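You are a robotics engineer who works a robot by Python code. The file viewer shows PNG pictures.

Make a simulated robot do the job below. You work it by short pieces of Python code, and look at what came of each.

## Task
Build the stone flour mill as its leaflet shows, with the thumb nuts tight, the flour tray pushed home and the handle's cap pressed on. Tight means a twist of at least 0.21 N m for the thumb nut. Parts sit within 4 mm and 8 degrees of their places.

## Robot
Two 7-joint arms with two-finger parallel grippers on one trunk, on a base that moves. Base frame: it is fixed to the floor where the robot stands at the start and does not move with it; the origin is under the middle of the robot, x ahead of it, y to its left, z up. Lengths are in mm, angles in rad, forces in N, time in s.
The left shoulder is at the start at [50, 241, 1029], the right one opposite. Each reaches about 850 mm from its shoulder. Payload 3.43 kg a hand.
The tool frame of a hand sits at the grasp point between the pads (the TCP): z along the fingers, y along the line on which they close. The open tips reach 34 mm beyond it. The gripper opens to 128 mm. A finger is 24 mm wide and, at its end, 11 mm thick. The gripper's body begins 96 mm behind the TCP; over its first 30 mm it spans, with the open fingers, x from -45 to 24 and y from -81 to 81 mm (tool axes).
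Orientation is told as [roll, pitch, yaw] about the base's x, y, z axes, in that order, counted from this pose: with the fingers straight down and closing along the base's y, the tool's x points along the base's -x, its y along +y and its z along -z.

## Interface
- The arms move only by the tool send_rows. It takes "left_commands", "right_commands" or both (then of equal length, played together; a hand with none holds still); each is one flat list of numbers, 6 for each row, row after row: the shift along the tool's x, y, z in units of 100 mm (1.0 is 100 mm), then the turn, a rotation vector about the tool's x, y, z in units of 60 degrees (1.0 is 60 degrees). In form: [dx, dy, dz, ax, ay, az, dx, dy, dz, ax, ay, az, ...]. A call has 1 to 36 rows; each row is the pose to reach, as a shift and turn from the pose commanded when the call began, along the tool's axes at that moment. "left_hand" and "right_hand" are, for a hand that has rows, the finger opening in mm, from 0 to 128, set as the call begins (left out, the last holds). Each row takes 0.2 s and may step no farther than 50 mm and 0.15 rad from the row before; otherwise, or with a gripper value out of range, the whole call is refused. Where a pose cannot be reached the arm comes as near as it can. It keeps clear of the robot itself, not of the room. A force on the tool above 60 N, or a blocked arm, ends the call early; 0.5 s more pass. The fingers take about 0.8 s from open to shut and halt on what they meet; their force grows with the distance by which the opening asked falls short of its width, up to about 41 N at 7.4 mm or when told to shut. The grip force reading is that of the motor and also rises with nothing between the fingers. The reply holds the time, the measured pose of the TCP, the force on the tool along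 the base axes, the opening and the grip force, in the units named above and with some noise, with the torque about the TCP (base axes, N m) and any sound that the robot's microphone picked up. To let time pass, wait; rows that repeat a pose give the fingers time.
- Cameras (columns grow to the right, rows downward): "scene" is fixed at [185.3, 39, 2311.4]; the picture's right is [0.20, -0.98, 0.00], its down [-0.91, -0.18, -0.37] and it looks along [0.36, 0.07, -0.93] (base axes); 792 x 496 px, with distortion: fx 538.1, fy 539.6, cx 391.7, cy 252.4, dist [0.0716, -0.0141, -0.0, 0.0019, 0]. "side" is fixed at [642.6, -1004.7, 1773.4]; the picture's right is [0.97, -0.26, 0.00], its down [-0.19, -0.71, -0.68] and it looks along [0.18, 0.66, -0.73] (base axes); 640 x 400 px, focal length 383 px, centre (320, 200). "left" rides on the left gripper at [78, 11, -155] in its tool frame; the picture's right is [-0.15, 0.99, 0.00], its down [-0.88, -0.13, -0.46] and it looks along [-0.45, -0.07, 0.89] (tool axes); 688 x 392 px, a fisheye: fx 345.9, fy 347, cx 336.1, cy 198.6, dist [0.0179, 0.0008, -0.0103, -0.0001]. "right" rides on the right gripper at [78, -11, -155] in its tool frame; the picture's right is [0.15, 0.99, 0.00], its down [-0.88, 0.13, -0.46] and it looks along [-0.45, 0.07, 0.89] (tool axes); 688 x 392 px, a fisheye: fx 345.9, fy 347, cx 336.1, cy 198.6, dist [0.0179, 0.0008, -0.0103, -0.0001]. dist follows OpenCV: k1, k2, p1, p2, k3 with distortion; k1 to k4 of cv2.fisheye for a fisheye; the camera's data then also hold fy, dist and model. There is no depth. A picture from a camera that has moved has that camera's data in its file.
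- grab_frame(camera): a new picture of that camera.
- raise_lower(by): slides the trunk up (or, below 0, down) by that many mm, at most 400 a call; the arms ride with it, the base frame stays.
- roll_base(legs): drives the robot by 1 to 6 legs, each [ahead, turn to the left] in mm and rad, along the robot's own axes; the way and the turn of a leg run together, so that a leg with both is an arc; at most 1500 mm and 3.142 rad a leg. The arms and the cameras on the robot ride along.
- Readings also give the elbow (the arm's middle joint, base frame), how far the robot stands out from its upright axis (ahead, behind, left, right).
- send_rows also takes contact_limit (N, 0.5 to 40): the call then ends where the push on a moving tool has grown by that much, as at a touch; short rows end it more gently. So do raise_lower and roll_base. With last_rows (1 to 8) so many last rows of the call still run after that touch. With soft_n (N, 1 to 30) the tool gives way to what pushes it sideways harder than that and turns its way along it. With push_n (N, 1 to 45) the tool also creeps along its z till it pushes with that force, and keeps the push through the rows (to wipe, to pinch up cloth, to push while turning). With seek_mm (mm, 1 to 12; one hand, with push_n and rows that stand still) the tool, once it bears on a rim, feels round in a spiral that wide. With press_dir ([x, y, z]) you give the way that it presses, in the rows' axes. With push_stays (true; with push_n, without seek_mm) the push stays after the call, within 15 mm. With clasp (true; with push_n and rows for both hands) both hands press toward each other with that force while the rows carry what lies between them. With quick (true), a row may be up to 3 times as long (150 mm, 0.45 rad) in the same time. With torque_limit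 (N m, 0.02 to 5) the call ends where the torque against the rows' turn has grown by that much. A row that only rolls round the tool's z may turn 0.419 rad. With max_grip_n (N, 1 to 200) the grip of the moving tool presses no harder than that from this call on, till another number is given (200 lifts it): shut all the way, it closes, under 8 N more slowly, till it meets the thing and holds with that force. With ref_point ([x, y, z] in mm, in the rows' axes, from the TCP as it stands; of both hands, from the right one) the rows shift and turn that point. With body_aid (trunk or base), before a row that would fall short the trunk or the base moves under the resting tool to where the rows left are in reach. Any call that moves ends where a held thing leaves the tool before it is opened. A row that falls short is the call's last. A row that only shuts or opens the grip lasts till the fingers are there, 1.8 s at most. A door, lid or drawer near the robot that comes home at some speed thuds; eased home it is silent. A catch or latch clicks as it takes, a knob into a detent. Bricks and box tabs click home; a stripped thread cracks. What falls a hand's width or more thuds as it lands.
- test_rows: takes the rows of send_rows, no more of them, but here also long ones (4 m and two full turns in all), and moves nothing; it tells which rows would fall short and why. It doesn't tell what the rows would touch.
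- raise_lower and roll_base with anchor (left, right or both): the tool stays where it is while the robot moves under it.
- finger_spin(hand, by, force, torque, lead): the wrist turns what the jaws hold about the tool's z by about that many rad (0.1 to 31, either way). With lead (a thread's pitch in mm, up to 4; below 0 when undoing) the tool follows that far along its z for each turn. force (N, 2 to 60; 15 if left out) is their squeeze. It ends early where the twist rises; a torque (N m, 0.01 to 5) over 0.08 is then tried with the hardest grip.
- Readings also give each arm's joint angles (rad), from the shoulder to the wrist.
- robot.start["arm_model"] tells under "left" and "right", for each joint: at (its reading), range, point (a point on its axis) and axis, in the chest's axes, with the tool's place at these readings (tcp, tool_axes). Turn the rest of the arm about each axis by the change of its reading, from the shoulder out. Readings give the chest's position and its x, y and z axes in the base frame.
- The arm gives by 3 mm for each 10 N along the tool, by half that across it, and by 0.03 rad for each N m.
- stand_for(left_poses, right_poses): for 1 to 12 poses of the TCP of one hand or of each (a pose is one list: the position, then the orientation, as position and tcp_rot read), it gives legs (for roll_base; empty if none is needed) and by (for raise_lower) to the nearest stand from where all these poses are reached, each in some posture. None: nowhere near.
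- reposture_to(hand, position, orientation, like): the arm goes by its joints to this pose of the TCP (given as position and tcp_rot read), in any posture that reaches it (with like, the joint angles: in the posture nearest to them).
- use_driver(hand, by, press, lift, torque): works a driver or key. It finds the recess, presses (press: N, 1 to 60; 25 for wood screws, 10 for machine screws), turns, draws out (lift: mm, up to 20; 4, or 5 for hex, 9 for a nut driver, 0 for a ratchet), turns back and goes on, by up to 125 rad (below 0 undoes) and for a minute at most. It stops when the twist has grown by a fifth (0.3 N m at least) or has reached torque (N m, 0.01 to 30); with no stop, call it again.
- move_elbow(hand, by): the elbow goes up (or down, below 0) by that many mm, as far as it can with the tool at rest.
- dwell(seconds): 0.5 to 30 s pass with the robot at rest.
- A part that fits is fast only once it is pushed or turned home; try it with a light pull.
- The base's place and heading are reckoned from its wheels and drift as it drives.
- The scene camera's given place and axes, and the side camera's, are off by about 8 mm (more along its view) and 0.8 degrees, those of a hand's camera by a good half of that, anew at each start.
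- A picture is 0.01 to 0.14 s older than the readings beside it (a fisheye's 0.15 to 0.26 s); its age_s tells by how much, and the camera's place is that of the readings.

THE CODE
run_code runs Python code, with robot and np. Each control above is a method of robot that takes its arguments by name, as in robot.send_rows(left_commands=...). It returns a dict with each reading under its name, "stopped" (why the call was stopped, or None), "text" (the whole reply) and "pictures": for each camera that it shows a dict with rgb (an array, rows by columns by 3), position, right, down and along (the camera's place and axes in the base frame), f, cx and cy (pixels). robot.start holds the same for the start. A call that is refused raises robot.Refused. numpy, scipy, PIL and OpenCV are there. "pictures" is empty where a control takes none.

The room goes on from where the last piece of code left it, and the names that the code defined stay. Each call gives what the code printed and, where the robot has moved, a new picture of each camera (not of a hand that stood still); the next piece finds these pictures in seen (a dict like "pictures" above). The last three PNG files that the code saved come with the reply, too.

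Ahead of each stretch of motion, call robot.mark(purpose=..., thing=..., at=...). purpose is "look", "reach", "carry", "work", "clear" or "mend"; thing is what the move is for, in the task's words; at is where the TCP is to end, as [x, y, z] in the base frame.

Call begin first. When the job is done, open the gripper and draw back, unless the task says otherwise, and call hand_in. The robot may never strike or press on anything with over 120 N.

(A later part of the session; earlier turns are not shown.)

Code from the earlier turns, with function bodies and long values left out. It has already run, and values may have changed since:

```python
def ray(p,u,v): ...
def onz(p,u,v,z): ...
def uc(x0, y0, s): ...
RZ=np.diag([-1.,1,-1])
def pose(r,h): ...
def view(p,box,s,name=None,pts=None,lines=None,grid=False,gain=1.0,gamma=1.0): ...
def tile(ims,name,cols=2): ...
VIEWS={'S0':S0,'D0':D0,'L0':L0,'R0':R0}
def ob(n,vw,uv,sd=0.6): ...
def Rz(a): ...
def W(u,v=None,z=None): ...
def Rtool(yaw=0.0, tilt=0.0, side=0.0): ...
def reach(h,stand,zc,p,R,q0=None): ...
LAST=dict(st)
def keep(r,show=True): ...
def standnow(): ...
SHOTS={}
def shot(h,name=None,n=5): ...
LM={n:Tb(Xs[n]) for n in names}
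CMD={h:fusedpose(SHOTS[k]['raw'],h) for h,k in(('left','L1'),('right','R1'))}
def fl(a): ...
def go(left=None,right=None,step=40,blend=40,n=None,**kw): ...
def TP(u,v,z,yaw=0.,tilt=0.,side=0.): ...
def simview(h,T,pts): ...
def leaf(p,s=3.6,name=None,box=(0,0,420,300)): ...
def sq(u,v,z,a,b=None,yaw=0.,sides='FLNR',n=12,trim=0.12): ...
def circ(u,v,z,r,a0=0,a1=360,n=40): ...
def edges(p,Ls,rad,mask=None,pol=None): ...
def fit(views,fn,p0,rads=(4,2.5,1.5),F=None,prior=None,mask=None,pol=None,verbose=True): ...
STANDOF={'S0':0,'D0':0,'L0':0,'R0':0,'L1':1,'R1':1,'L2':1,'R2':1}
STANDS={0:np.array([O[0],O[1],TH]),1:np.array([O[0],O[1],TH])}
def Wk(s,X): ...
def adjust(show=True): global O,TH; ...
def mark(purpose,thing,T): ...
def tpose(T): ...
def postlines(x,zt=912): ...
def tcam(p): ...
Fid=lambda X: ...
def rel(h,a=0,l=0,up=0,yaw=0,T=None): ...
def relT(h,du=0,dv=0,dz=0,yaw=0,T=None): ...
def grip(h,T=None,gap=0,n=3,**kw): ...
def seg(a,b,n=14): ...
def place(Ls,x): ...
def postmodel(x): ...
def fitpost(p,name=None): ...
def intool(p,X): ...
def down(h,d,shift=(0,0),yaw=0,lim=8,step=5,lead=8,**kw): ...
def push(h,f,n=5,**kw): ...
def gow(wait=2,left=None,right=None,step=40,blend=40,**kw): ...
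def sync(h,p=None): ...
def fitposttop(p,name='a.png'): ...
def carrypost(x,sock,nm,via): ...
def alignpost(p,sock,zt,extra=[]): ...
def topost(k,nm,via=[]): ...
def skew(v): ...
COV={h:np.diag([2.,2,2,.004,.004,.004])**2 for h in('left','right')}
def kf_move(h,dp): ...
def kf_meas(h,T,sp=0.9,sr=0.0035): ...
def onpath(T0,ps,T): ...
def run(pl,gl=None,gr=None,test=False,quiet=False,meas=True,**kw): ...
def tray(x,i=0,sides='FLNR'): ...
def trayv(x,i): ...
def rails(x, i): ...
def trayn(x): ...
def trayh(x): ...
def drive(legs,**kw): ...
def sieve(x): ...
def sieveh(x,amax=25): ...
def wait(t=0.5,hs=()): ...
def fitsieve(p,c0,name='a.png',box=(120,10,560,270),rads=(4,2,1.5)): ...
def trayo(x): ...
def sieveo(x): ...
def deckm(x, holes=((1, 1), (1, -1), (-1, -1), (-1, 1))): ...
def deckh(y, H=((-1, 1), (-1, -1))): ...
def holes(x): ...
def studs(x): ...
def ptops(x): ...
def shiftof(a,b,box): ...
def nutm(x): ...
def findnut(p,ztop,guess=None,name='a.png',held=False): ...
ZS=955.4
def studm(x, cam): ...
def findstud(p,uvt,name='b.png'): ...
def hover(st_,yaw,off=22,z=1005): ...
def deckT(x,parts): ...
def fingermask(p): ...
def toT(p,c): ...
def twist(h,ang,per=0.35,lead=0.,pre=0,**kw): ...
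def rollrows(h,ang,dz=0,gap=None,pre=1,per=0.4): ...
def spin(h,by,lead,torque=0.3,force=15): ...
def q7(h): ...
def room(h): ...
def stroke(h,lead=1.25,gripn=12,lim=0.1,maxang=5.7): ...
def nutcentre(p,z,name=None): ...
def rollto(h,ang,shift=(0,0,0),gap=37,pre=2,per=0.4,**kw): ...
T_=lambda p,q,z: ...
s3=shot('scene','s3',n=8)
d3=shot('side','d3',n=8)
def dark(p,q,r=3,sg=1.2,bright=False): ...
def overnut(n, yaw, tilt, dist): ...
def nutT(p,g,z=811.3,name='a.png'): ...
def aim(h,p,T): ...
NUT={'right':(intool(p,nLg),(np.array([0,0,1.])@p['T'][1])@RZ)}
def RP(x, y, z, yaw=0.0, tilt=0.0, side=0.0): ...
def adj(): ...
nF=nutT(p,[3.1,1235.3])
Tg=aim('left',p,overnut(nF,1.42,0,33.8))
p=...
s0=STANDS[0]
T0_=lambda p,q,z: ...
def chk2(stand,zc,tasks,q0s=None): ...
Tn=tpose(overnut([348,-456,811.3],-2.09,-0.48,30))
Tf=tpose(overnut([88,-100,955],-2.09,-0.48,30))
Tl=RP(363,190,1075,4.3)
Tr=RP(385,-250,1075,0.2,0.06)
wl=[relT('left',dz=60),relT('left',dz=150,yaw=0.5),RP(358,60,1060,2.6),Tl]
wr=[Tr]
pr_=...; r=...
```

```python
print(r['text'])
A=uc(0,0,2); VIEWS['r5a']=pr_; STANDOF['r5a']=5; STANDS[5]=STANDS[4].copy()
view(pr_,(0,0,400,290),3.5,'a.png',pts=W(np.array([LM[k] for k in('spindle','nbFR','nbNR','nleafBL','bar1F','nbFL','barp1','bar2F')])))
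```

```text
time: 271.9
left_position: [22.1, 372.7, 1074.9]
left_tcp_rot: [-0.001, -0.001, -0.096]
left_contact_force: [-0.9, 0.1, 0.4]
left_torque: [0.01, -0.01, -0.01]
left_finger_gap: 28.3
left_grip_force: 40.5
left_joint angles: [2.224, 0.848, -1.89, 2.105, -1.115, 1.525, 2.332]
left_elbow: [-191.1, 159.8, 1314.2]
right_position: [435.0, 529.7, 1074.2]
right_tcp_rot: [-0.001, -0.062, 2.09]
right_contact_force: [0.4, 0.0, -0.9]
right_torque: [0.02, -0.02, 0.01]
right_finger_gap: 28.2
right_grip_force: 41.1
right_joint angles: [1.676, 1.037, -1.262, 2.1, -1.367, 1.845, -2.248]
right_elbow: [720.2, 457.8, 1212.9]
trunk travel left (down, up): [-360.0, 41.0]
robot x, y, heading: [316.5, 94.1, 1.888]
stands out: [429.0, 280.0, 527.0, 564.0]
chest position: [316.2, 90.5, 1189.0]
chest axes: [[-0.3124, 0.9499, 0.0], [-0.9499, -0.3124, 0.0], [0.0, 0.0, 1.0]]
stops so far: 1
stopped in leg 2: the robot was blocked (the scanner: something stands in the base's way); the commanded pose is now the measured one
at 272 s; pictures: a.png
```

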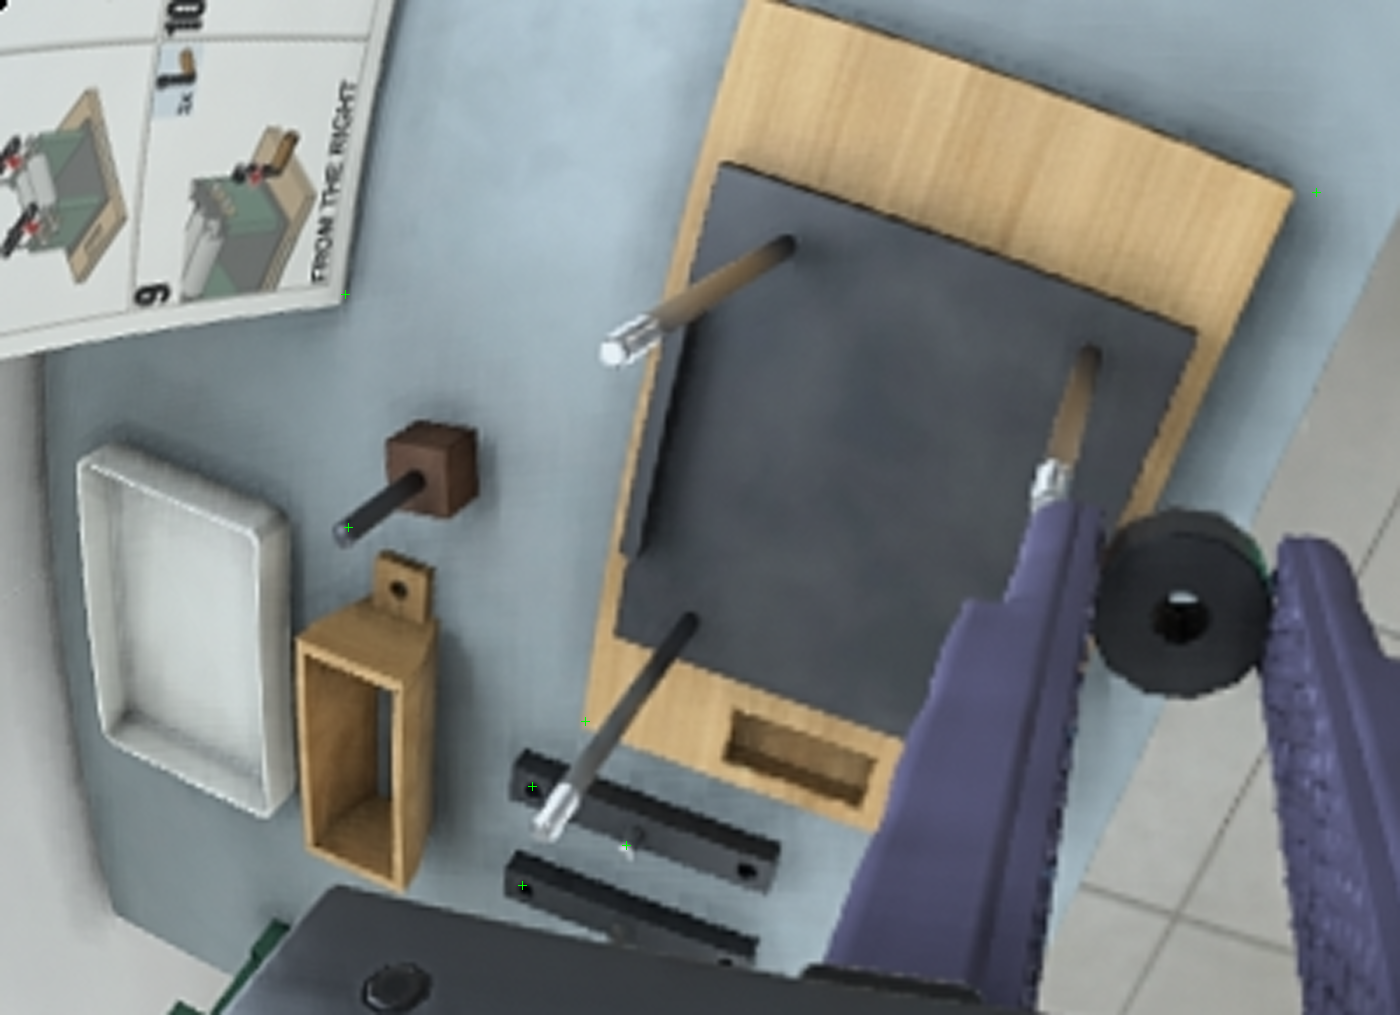

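```python
A=uc(0,0,3.5)
for n,q in {'spindle':(343,535),'nbNR':(1293,190),'bar1F':(531,788),'bar2F':(524,888),'nbFL':(585,726),'barp1':(627,851)}.items(): ob(n,'r5a',A(*q),0.8)
adj()
s=shot('scene'); d=shot('side')
view(s,(330,290,480,496),5,'a.png',gamma=0.8); view(d,(70,90,290,340),4.5,'b.png',gamma=0.8)
```

```text
rms 0.47 fing [11.59 33.57]

O [ 759.33 -226.35    0.  ] TH 0.2989 stand [-328.84  436.64    1.59]
at 272 s; pictures: a.png, b.png
```

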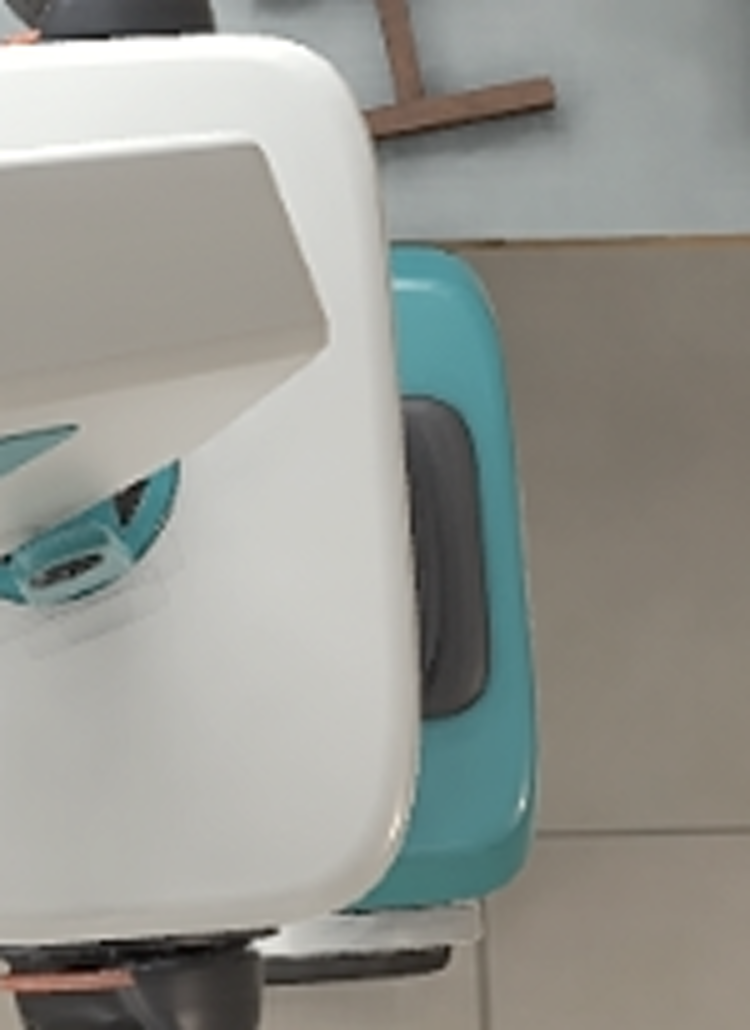

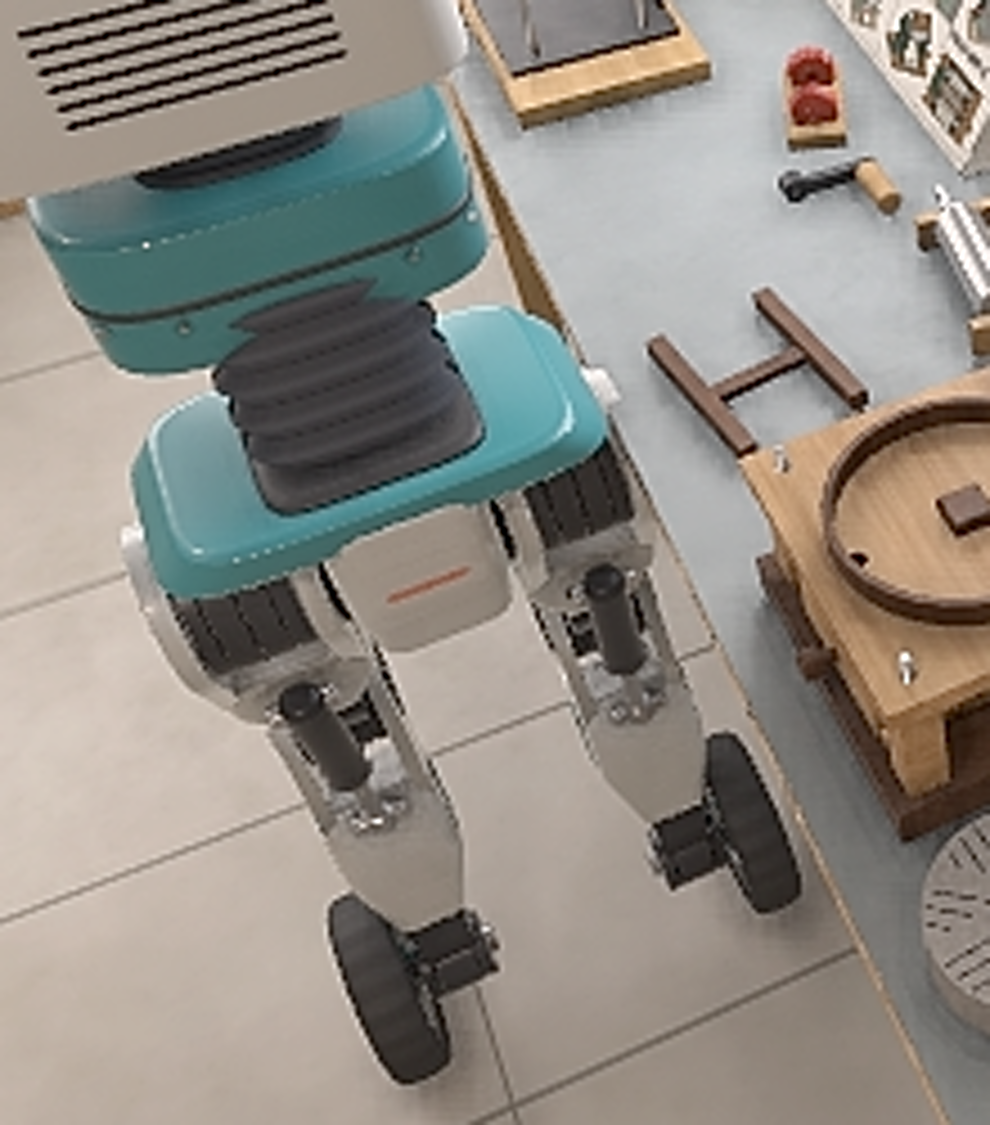

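```python
mark('carry','thumb nuts',TP(-88,100,1005))
st=standnow(); tgt=np.array([-378,-190.]); a=np.arctan2(*(st[:2]-tgt)[::-1])
legs=[[0,float(a-st[2])],[-float(np.linalg.norm(tgt-st[:2])),0],[0,float(0.33-a)]]; print(legs)
r=drive(legs)
wait(0.5,['left','right']); pl_=shot('left','l6a'); pr_=shot('right','r6a')
pts=W(np.array([[a*88,b*100,ZS] for a in(1,-1) for b in(1,-1)]+[LM[k] for k in('bed','run c','run s','run b','grip','cap','leafBL','leafBR','baseNL','baseNR','baseFR','baseFL')]))
view(pl_,(0,0,688,300),2,'a.png',pts=pts); view(pr_,(0,0,688,300),2,'b.png',pts=pts)
```

```text
[[0, -0.09660559056191032], [-628.5622005370674, 0], [0, -1.1624983533488442]]
t 274.9 stopped stopped in leg 2: the robot was blocked (trunk on something outside, right, 0.77 m up); the commanded pose is now the measured one stand [-332.65  430.38    1.51] chest z 1189.4
at 275 s; pictures: scene, right, left, side, a.png, b.png
```

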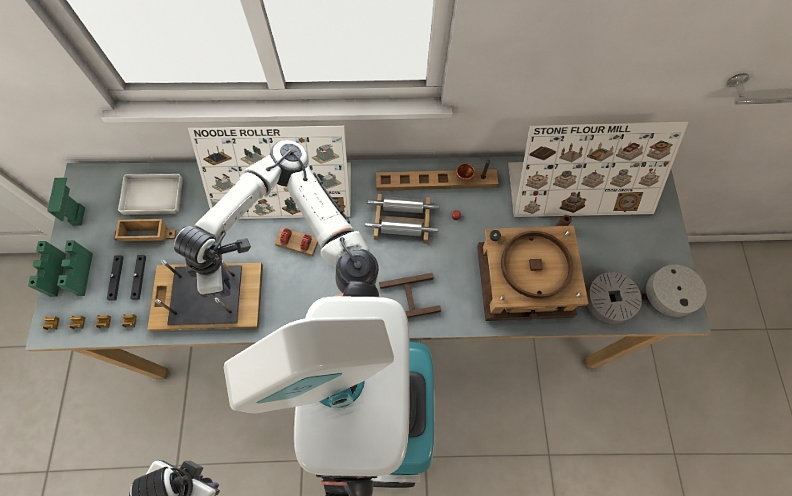

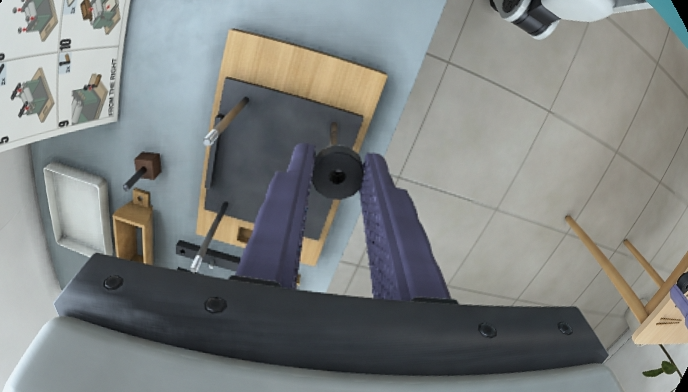

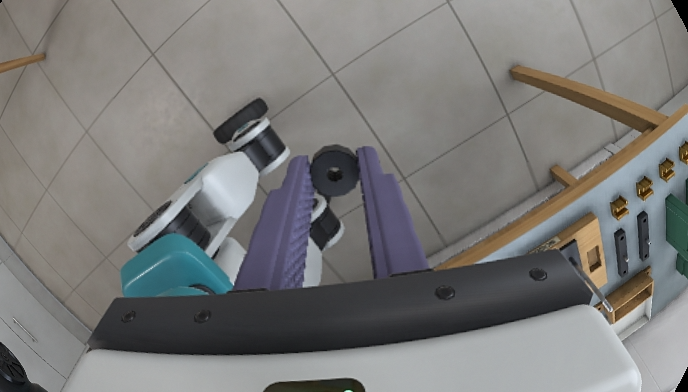

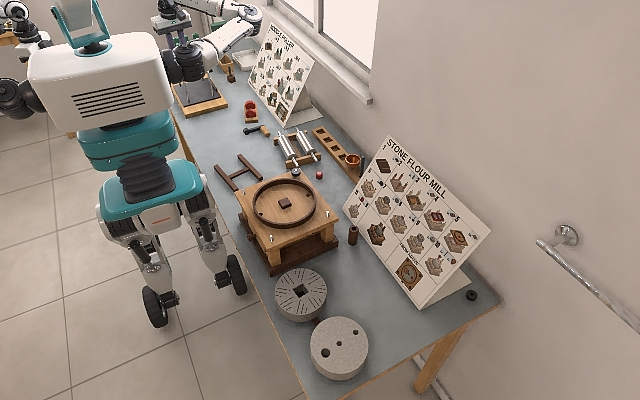

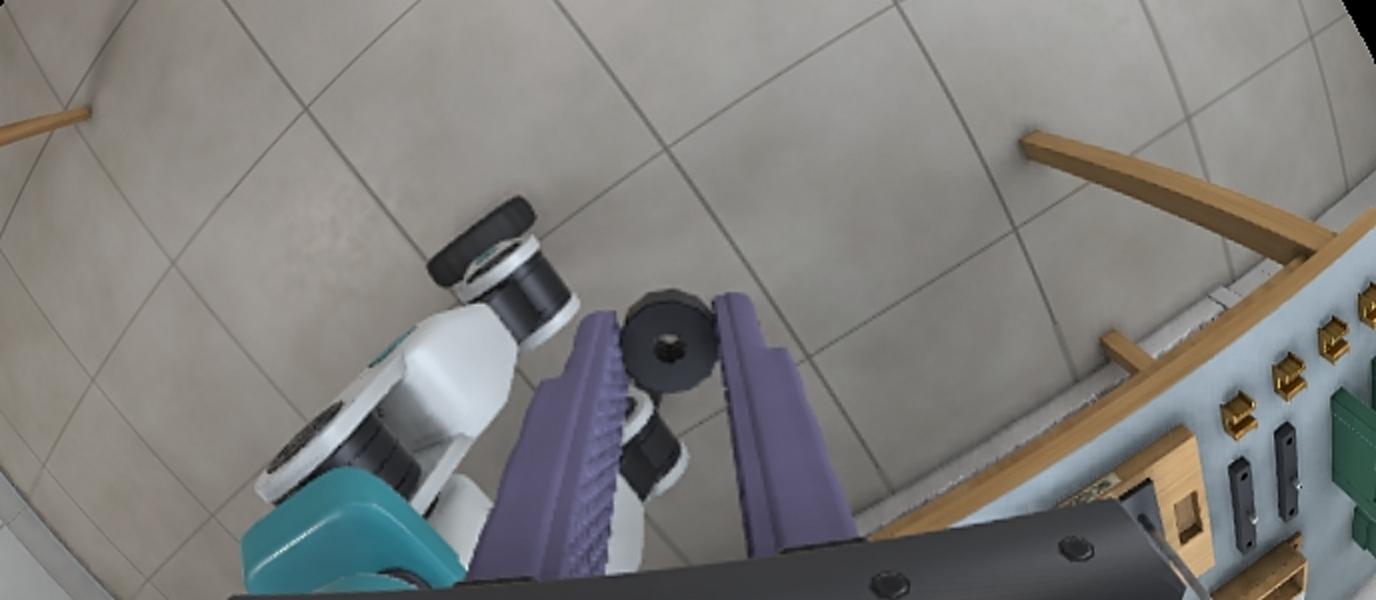

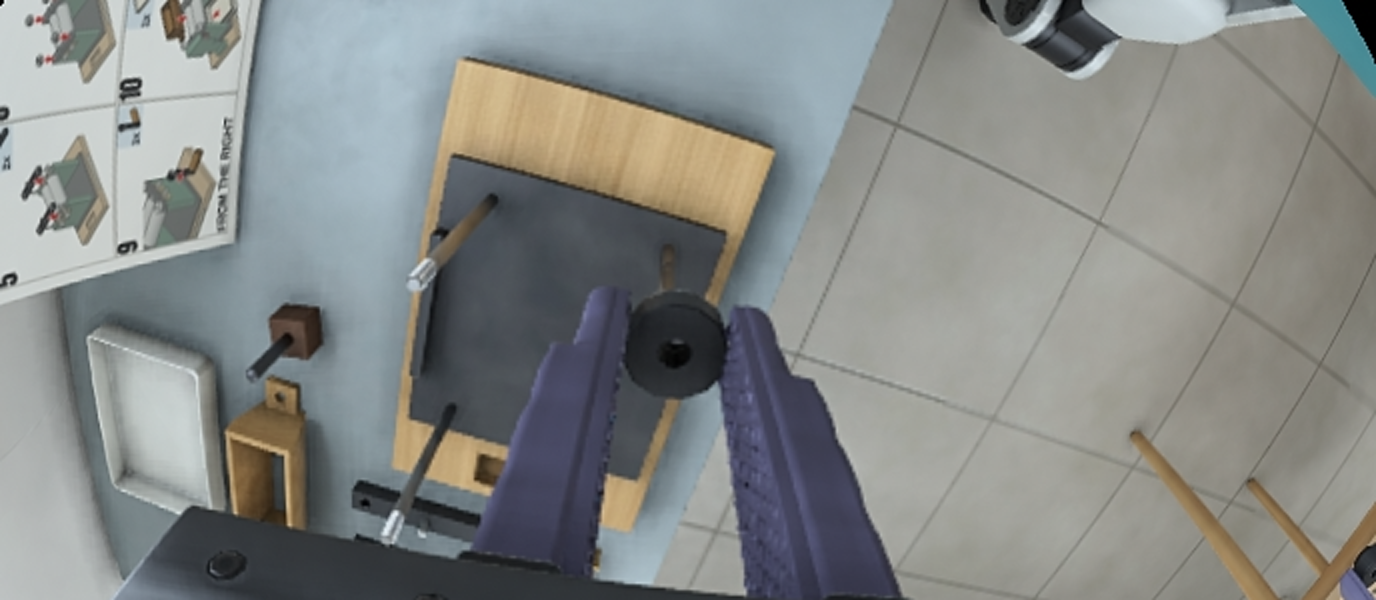

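```python
print(r['text'])
s=shot('scene'); d=shot('side')
for nm,a,b,box in(('mill/scene',s3,s,(470,220,600,330)),('stones',s3,s,(585,255,715,330)),('rack',s3,s,(370,160,505,240)),('mill/side',d3,d,(235,170,350,275)),('stones/side',d3,d,(270,262,375,385))): print(nm,shiftof(a,b,box))
da=SHOTS['d_a']; s2=STANDS[2]; st0=np.array([-374.83,131.62,-0.01])
def robo(p,q,y,sk,st):
    o,dd=ray(p,*q); o=(o-[sk[0],sk[1],0])@Rz(sk[2]); dd=dd@Rz(sk[2]); o=(o-[st[0],st[1],0])@Rz(st[2]); dd=dd@Rz(st[2]); return o+dd*(y-o[1])/dd[1]
C=uc(90,220,3.5)
for nm,q,y in(('hip c',(260,345),-185),('hip rear',(172,360),-185),('hip top',(260,283),-185),('hip top2',(310,283),-185),('thigh1',(350,300),-185),('thigh2',(420,335),-185),('plate FR',(335,215),-155),('plate RR',(110,305),-155)): print(nm,robo(da,C(*q),y,s2,st0))
tile([view(d,(150,130,250,260),7,gamma=0.8),view(da,(110,260,270,380),5,gamma=0.8)],'a.png')
view(s,(380,300,460,380),10,'b.png',gamma=0.8)
```

```text
time: 274.9
left_position: [46.8, 397.9, 1077.3]
left_tcp_rot: [0.001, 0.002, -0.179]
left_contact_force: [0.1, -0.2, 0.0]
left_torque: [0.05, 0.05, -0.01]
left_finger_gap: 28.3
left_grip_force: 40.9
left_joint angles: [2.224, 0.846, -1.89, 2.105, -1.115, 1.525, 2.334]
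left_elbow: [-186.9, 209.8, 1315.5]
right_position: [471.3, 521.5, 1075.3]
right_tcp_rot: [0.0, -0.064, 2.009]
right_contact_force: [0.4, -0.8, 1.4]
right_torque: [0.04, 0.02, 0.02]
right_finger_gap: 28.2
right_grip_force: 40.6
right_joint angles: [1.674, 1.04, -1.262, 2.1, -1.367, 1.845, -2.25]
right_elbow: [749.6, 425.5, 1213.9]
the trunk leant on something, up to 42 N
trunk travel left (down, up): [-360.0, 41.0]
robot x, y, heading: [314.7, 87.0, 1.809]
stands out: [428.0, 280.0, 527.0, 565.0]
chest position: [316.0, 92.7, 1189.4]
chest axes: [[-0.2335, 0.9724, 0.0014], [-0.9724, -0.2335, -0.0002], [0.0001, -0.0014, 1.0]]
stops so far: 2
stopped in leg 2: the robot was blocked (trunk on something outside, right, 0.77 m up); the commanded pose is now the measured one
mill/scene (array([-0.01,  0.01], dtype=float32), 0.996)
stones (array([ 0.06, -0.04], dtype=float32), 0.994)
rack (array([ 0.02, -0.11], dtype=float32), 0.983)
mill/side (array([ 0.15, -0.03], dtype=float32), 0.969)
stones/side (array([-0.02,  0.03], dtype=float32), 0.997)
hip c [ -52.35 -185.    729.88]
hip rear [-111.62 -185.    763.34]
hip top [ -28.11 -185.    812.42]
hip top2 [   3.6  -185.    783.77]
thigh1 [  24.4  -185.    735.79]
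thigh2 [  63.14 -185.    633.78]
plate FR [  40.48 -155.    814.89]
plate RR [-131.9  -155.    822.99]
at 275 s; pictures: a.png, b.png
```

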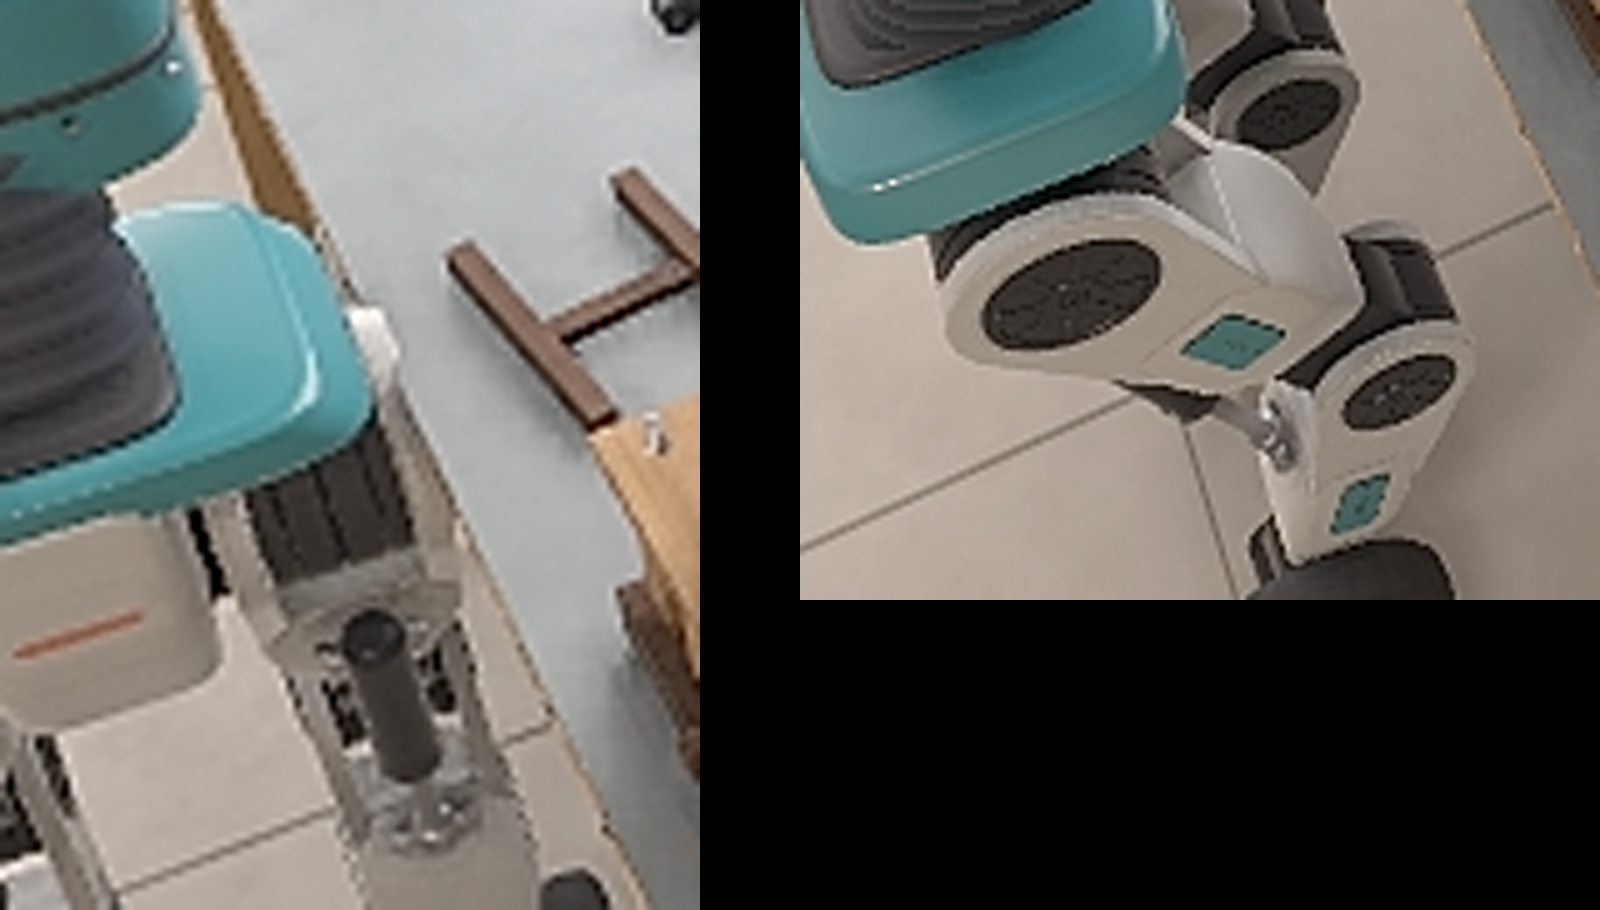

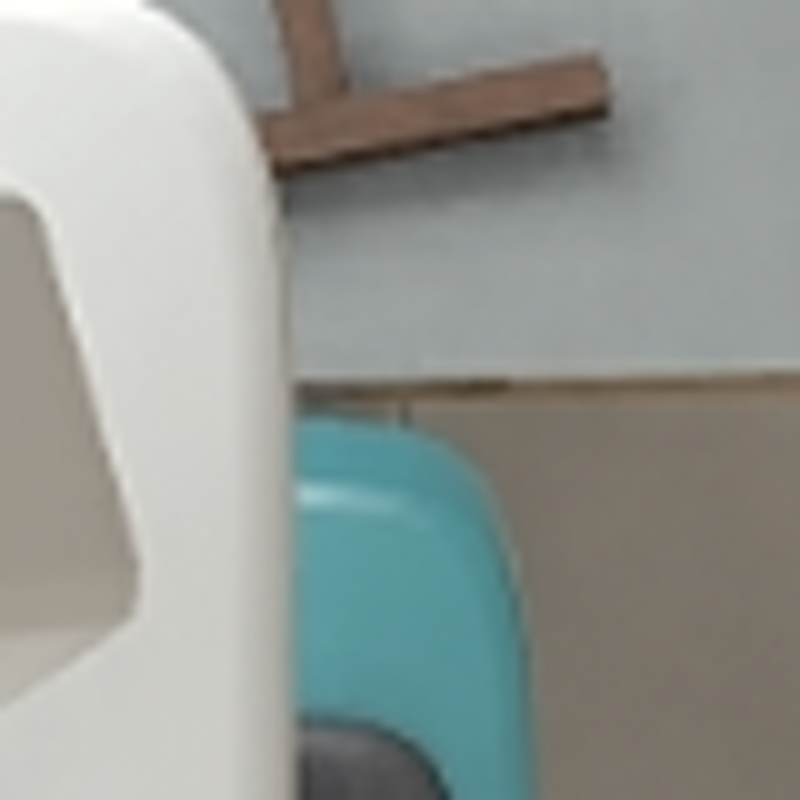

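```python
robot.mark(purpose='mend',thing='get the hip off the table edge',at=fl(CMD['right'][0].round(1)))
r=keep(robot.raise_lower(by=-65,anchor='both'),True)
for h in('left','right'): CMD[h]=pose(r,h); COV[h]=np.diag([.9,.9,.9,.003,.003,.003])**2
d=shot('side'); view(d,(70,90,290,340),4.5,'a.png',gamma=0.8)
pr_=shot('right','r6a'); view(pr_,(0,0,400,290),3.5,'b.png',pts=W(np.array([LM[k] for k in('spindle','nbFR','nbNR','nleafBL','bar1F','nbFL','barp1','bar2F')])))
```

```text
time: 276.6
left_position: [44.6, 398.3, 1075.7]
left_tcp_rot: [0.001, 0.0, -0.179]
left_contact_force: [-0.1, -0.1, 1.0]
left_torque: [0.01, 0.01, 0.0]
left_finger_gap: 28.3
left_grip_force: 40.5
left_joint angles: [2.25, 0.843, -1.873, 2.08, -1.08, 1.557, 2.32]
left_elbow: [-184.4, 204.8, 1308.1]
right_position: [468.6, 521.3, 1074.6]
right_tcp_rot: [0.001, -0.065, 2.01]
right_contact_force: [0.6, 0.2, -0.1]
right_torque: [-0.01, -0.01, 0.0]
right_finger_gap: 28.2
right_grip_force: 41.1
right_joint angles: [1.703, 1.021, -1.243, 2.075, -1.335, 1.88, -2.244]
right_elbow: [745.5, 426.6, 1204.0]
the trunk leant on something, up to 45 N
trunk travel left (down, up): [-343.0, 58.0]
robot x, y, heading: [314.7, 87.0, 1.809]
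stands out: [429.0, 280.0, 526.0, 562.0]
chest position: [316.5, 92.5, 1174.0]
chest axes: [[-0.2335, 0.9723, 0.0], [-0.9723, -0.2335, -0.0003], [-0.0003, 0.0, 1.0]]
stops so far: 3
stopped: the arm was blocked (no touch is felt but through what it carries); the commanded pose is now the measured one
at 277 s; pictures: scene, side, a.png, b.png
```

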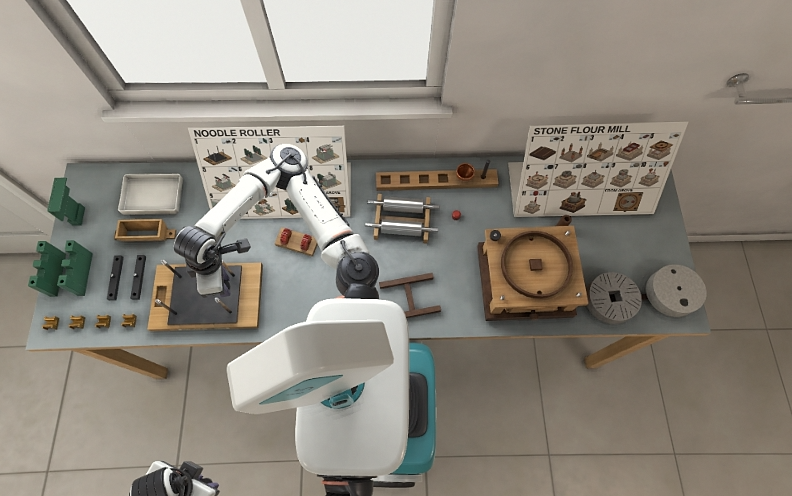

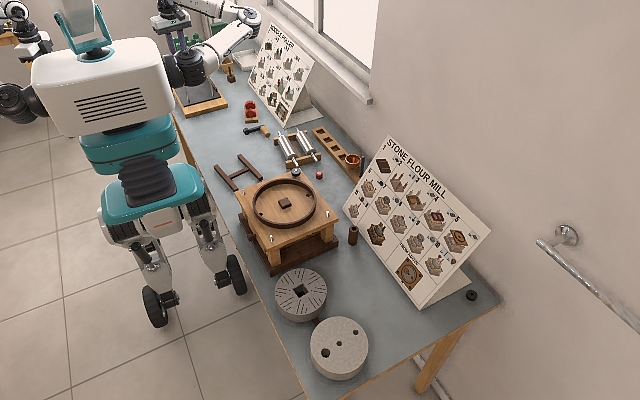

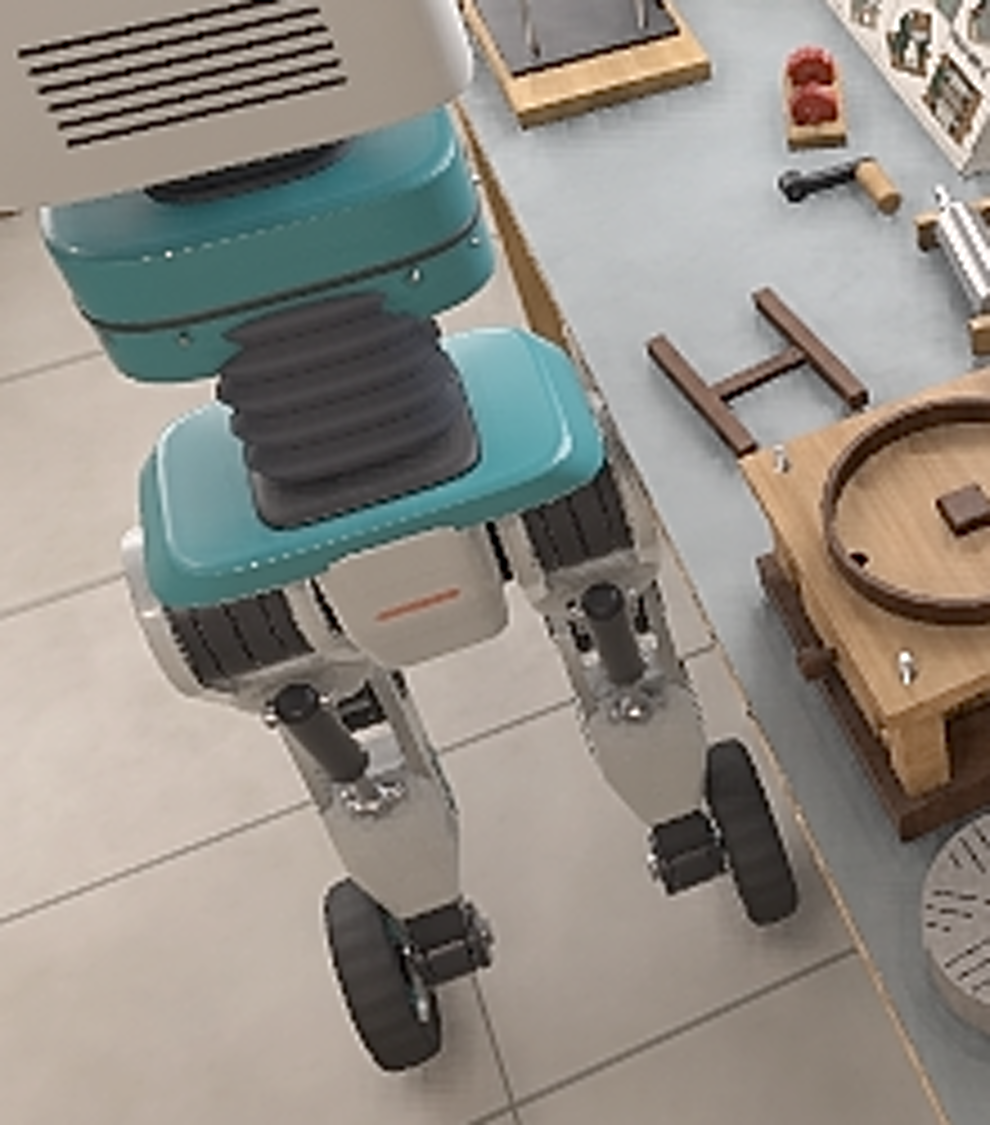

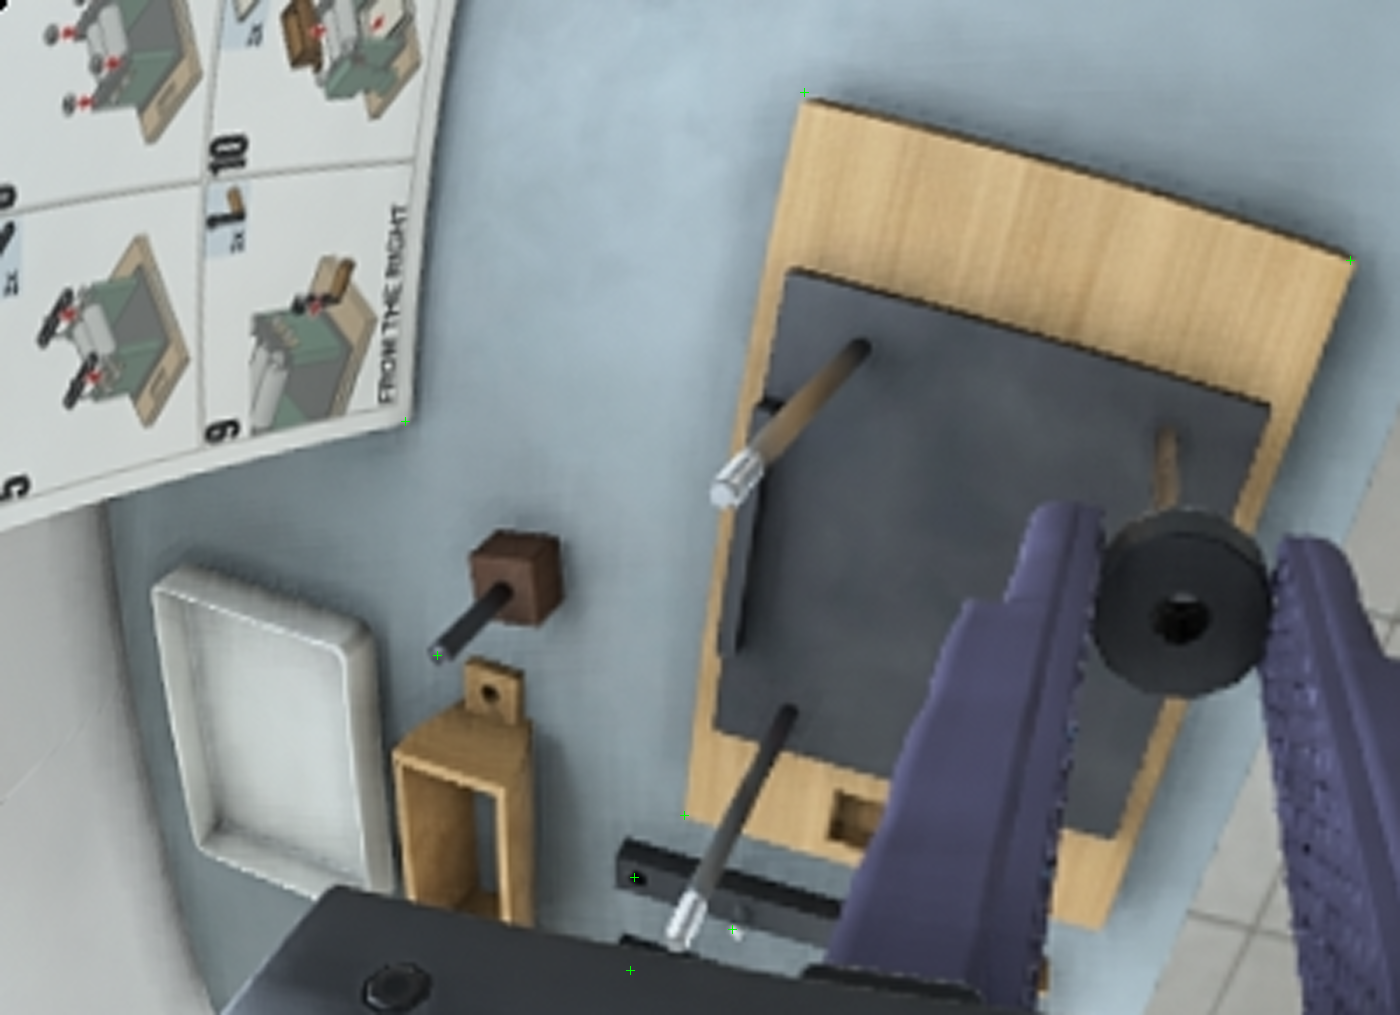

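```python
g=robot.grab_frame(camera='side'); print(g['text']); print([k for k in g]); print([k for k in LAST])
print(robot.start['text'][:3000] if 'text' in robot.start else list(robot.start))
s=shot('scene'); d=shot('side')
edge=[W(np.array([[-165+38*(v+490)/1890.,v,z] for v in np.linspace(100,700,30)])) for z in(797,770)]
tile([view(s,(380,300,460,380),10,gamma=0.8),view(d,(170,140,250,220),10,gamma=0.8)],'a.png')
```

```text
taken
['stopped', 'text', 'taken', 'pictures']
['stopped', 'text', 'time', 'left_position', 'left_tcp_rot', 'left_contact_force', 'left_torque', 'left_finger_gap', 'left_grip_force', 'left_joint angles', 'left_elbow', 'right_position', 'right_tcp_rot', 'right_contact_force', 'right_torque', 'right_finger_gap', 'right_grip_force', 'right_joint angles', 'right_elbow', 'trunk travel left (down, up)', 'robot x, y, heading', 'stands out', 'chest position', 'chest axes', 'pictures', 'arm_model', "left joints allow a turn about the tool's z of", "right joints allow a turn about the tool's z of", 'left_mean force', 'right_mean force', 'stopped in row 12 (left hand)', 'stopped in row 7 (left hand)', 'stopped in row 6 (left hand)', 'stopped in row 8 (left hand)', 'stopped in row 5 (right hand)', 'stopped in row 9 (right hand)', 'stopped in row 10 (left hand)', 'stopped in row 13 (left hand)', 'fingers rolled', 'strokes', 'stopped in row 15 (right hand)', 'stops so far', 'stopped in leg 2', 'the trunk leant on something, up to 42 N', 'the trunk leant on something, up to 16 N', 'the trunk leant on something, up to 45 N']
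time: 0.0
left_position: [484.7, 152.5, 1110.9]
left_tcp_rot: [-0.002, -0.002, 0.0]
left_contact_force: [-1.5, 0.5, -0.5]
left_torque: [-0.02, 0.02, 0.0]
left_finger_gap: 127.9
left_grip_force: 0.0
left_joint angles: [2.231, 0.363, -1.627, 1.073, -1.089, 2.011, -2.34]
left_elbow: [285.9, 330.5, 1209.1]
right_position: [410.8, -161.6, 1056.3]
right_tcp_rot: [0.0, 0.0, 0.0]
right_contact_force: [-0.2, 0.8, 0.3]
right_torque: [0.02, 0.0, -0.04]
right_finger_gap: 127.8
right_grip_force: 0.1
right_joint angles: [2.053, 0.595, -1.361, 1.604, -1.117, 2.011, -1.986]
right_elbow: [283.9, -397.3, 1158.1]
trunk travel left (down, up): [-200.0, 201.0]
robot x, y, heading: [-1.5, -1.1, -0.004]
stands out: [532.0, 280.0, 397.0, 466.0]
chest position: [0.8, -0.5, 1029.3]
chest axes: [[1.0, 0.0, 0.0], [0.0, 1.0, 0.0], [0.0, 0.0, 1.0]]
at 277 s; pictures: a.png
```

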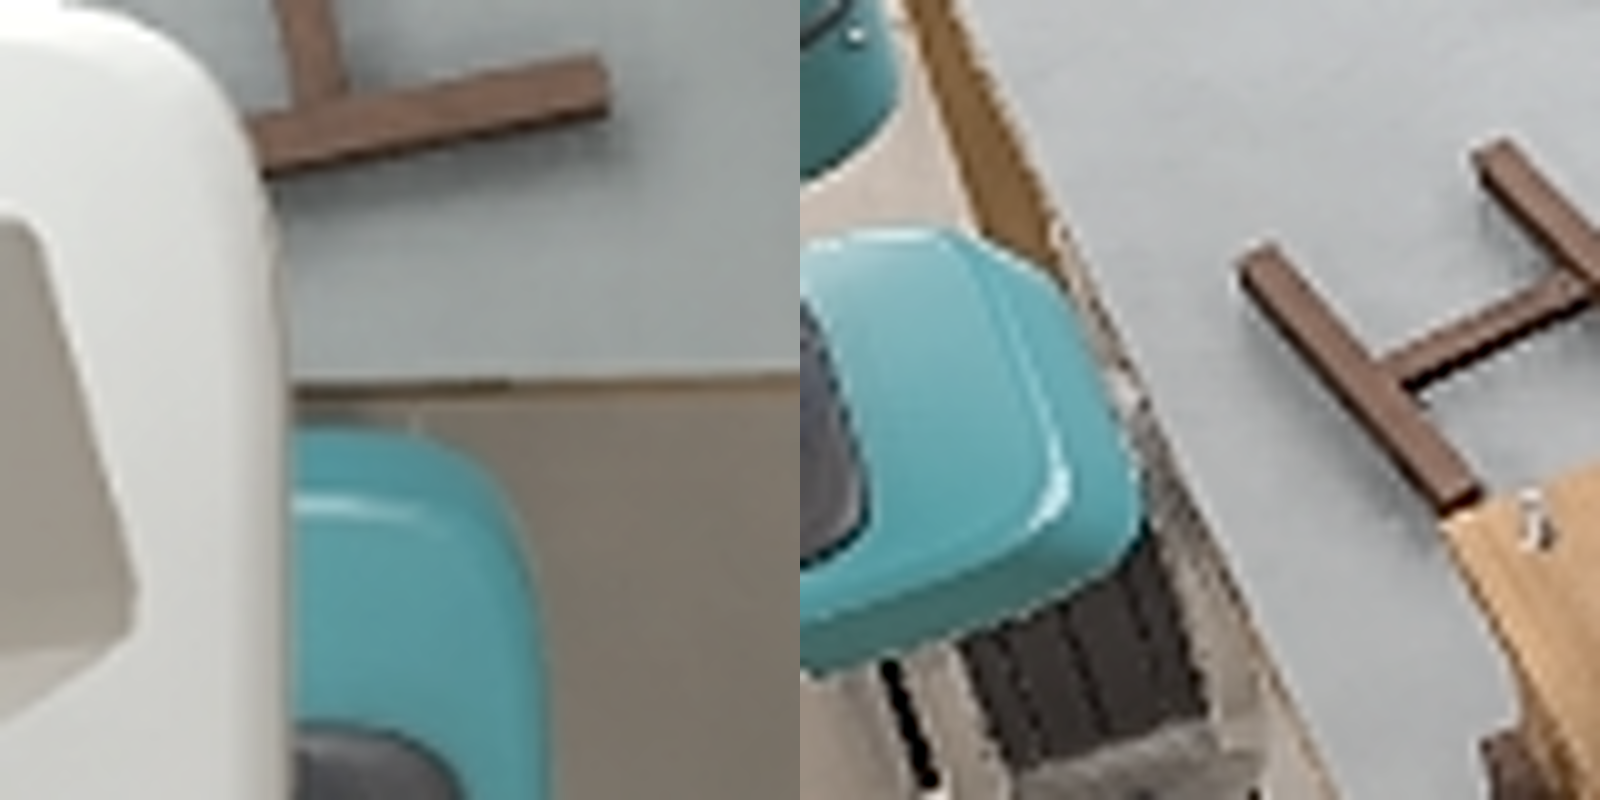

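```python
def lean(r): return [k for k in r if 'leant' in k]
r=drive([[0,0.06]]); print(r['text'])
```

```text
t 277.7 stopped None stand [-329.34  435.33    1.57] chest z 1174.0
time: 277.7
left_position: [27.8, 382.0, 1075.2]
left_tcp_rot: [0.0, 0.001, -0.118]
left_contact_force: [-0.5, 0.0, -0.1]
left_torque: [-0.04, -0.01, 0.01]
left_finger_gap: 28.3
left_grip_force: 40.9
left_joint angles: [2.25, 0.845, -1.873, 2.08, -1.08, 1.557, 2.321]
left_elbow: [-189.9, 175.4, 1304.0]
right_position: [444.2, 529.0, 1074.8]
right_tcp_rot: [0.0, -0.064, 2.069]
right_contact_force: [0.0, -0.3, 0.3]
right_torque: [0.0, 0.01, 0.01]
right_finger_gap: 28.2
right_grip_force: 40.7
right_joint angles: [1.703, 1.025, -1.241, 2.075, -1.335, 1.88, -2.248]
right_elbow: [725.3, 454.9, 1203.7]
the trunk leant on something, up to 4 N
trunk travel left (down, up): [-344.0, 57.0]
robot x, y, heading: [316.4, 92.7, 1.869]
stands out: [429.0, 280.0, 526.0, 563.0]
chest position: [316.7, 92.5, 1174.0]
chest axes: [[-0.292, 0.9564, 0.0], [-0.9564, -0.292, -0.0002], [-0.0002, -0.0001, 1.0]]
stops so far: 3
at 278 s; pictures: scene, right, left, side
```

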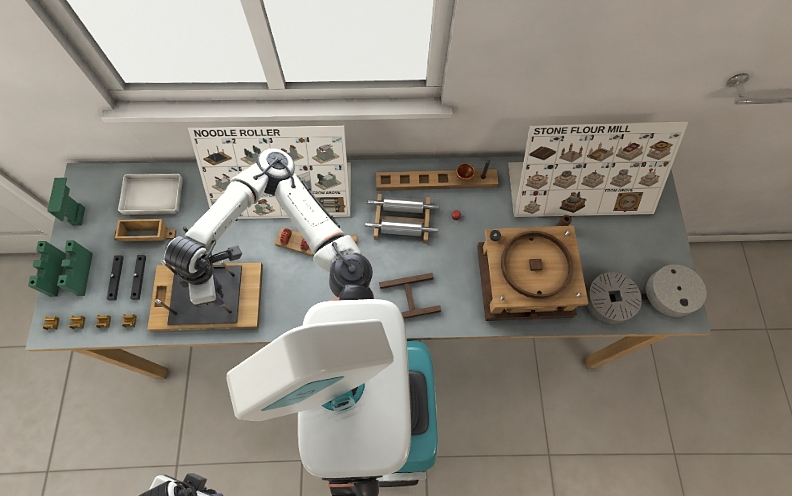

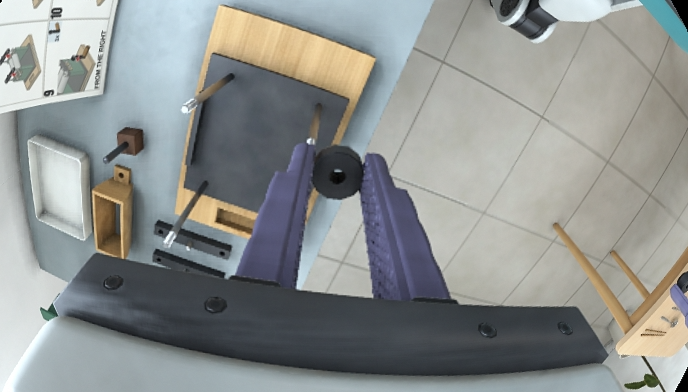

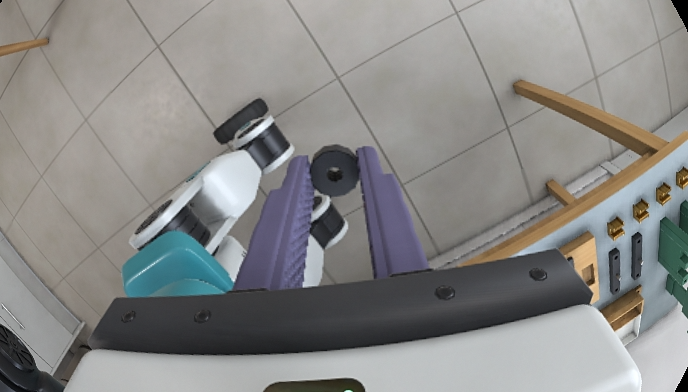

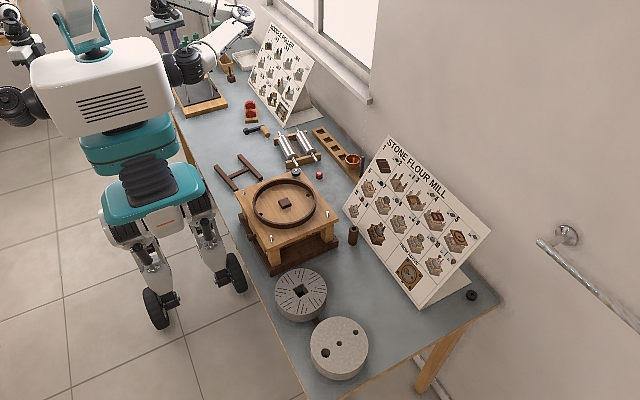

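```python
r=drive([[120,0],[230,0.08],[100,0.05]]); print(lean(r))
wait(0.5,['left','right']); print(lean(r))
pr_=shot('right','r7a'); view(pr_,(0,0,688,300),2,'b.png',pts=W(np.array([LM[k] for k in('spindle','nbFL','bar1F','barp1','bar2F','barp2','pl1N','pl1F','pl2N','pl2F','htab')])))
```

```text
t 281.4 stopped None stand [-347.24  894.45    1.7 ] chest z 1172.3
[]
[]
at 282 s; pictures: scene, right, left, side, b.png
```

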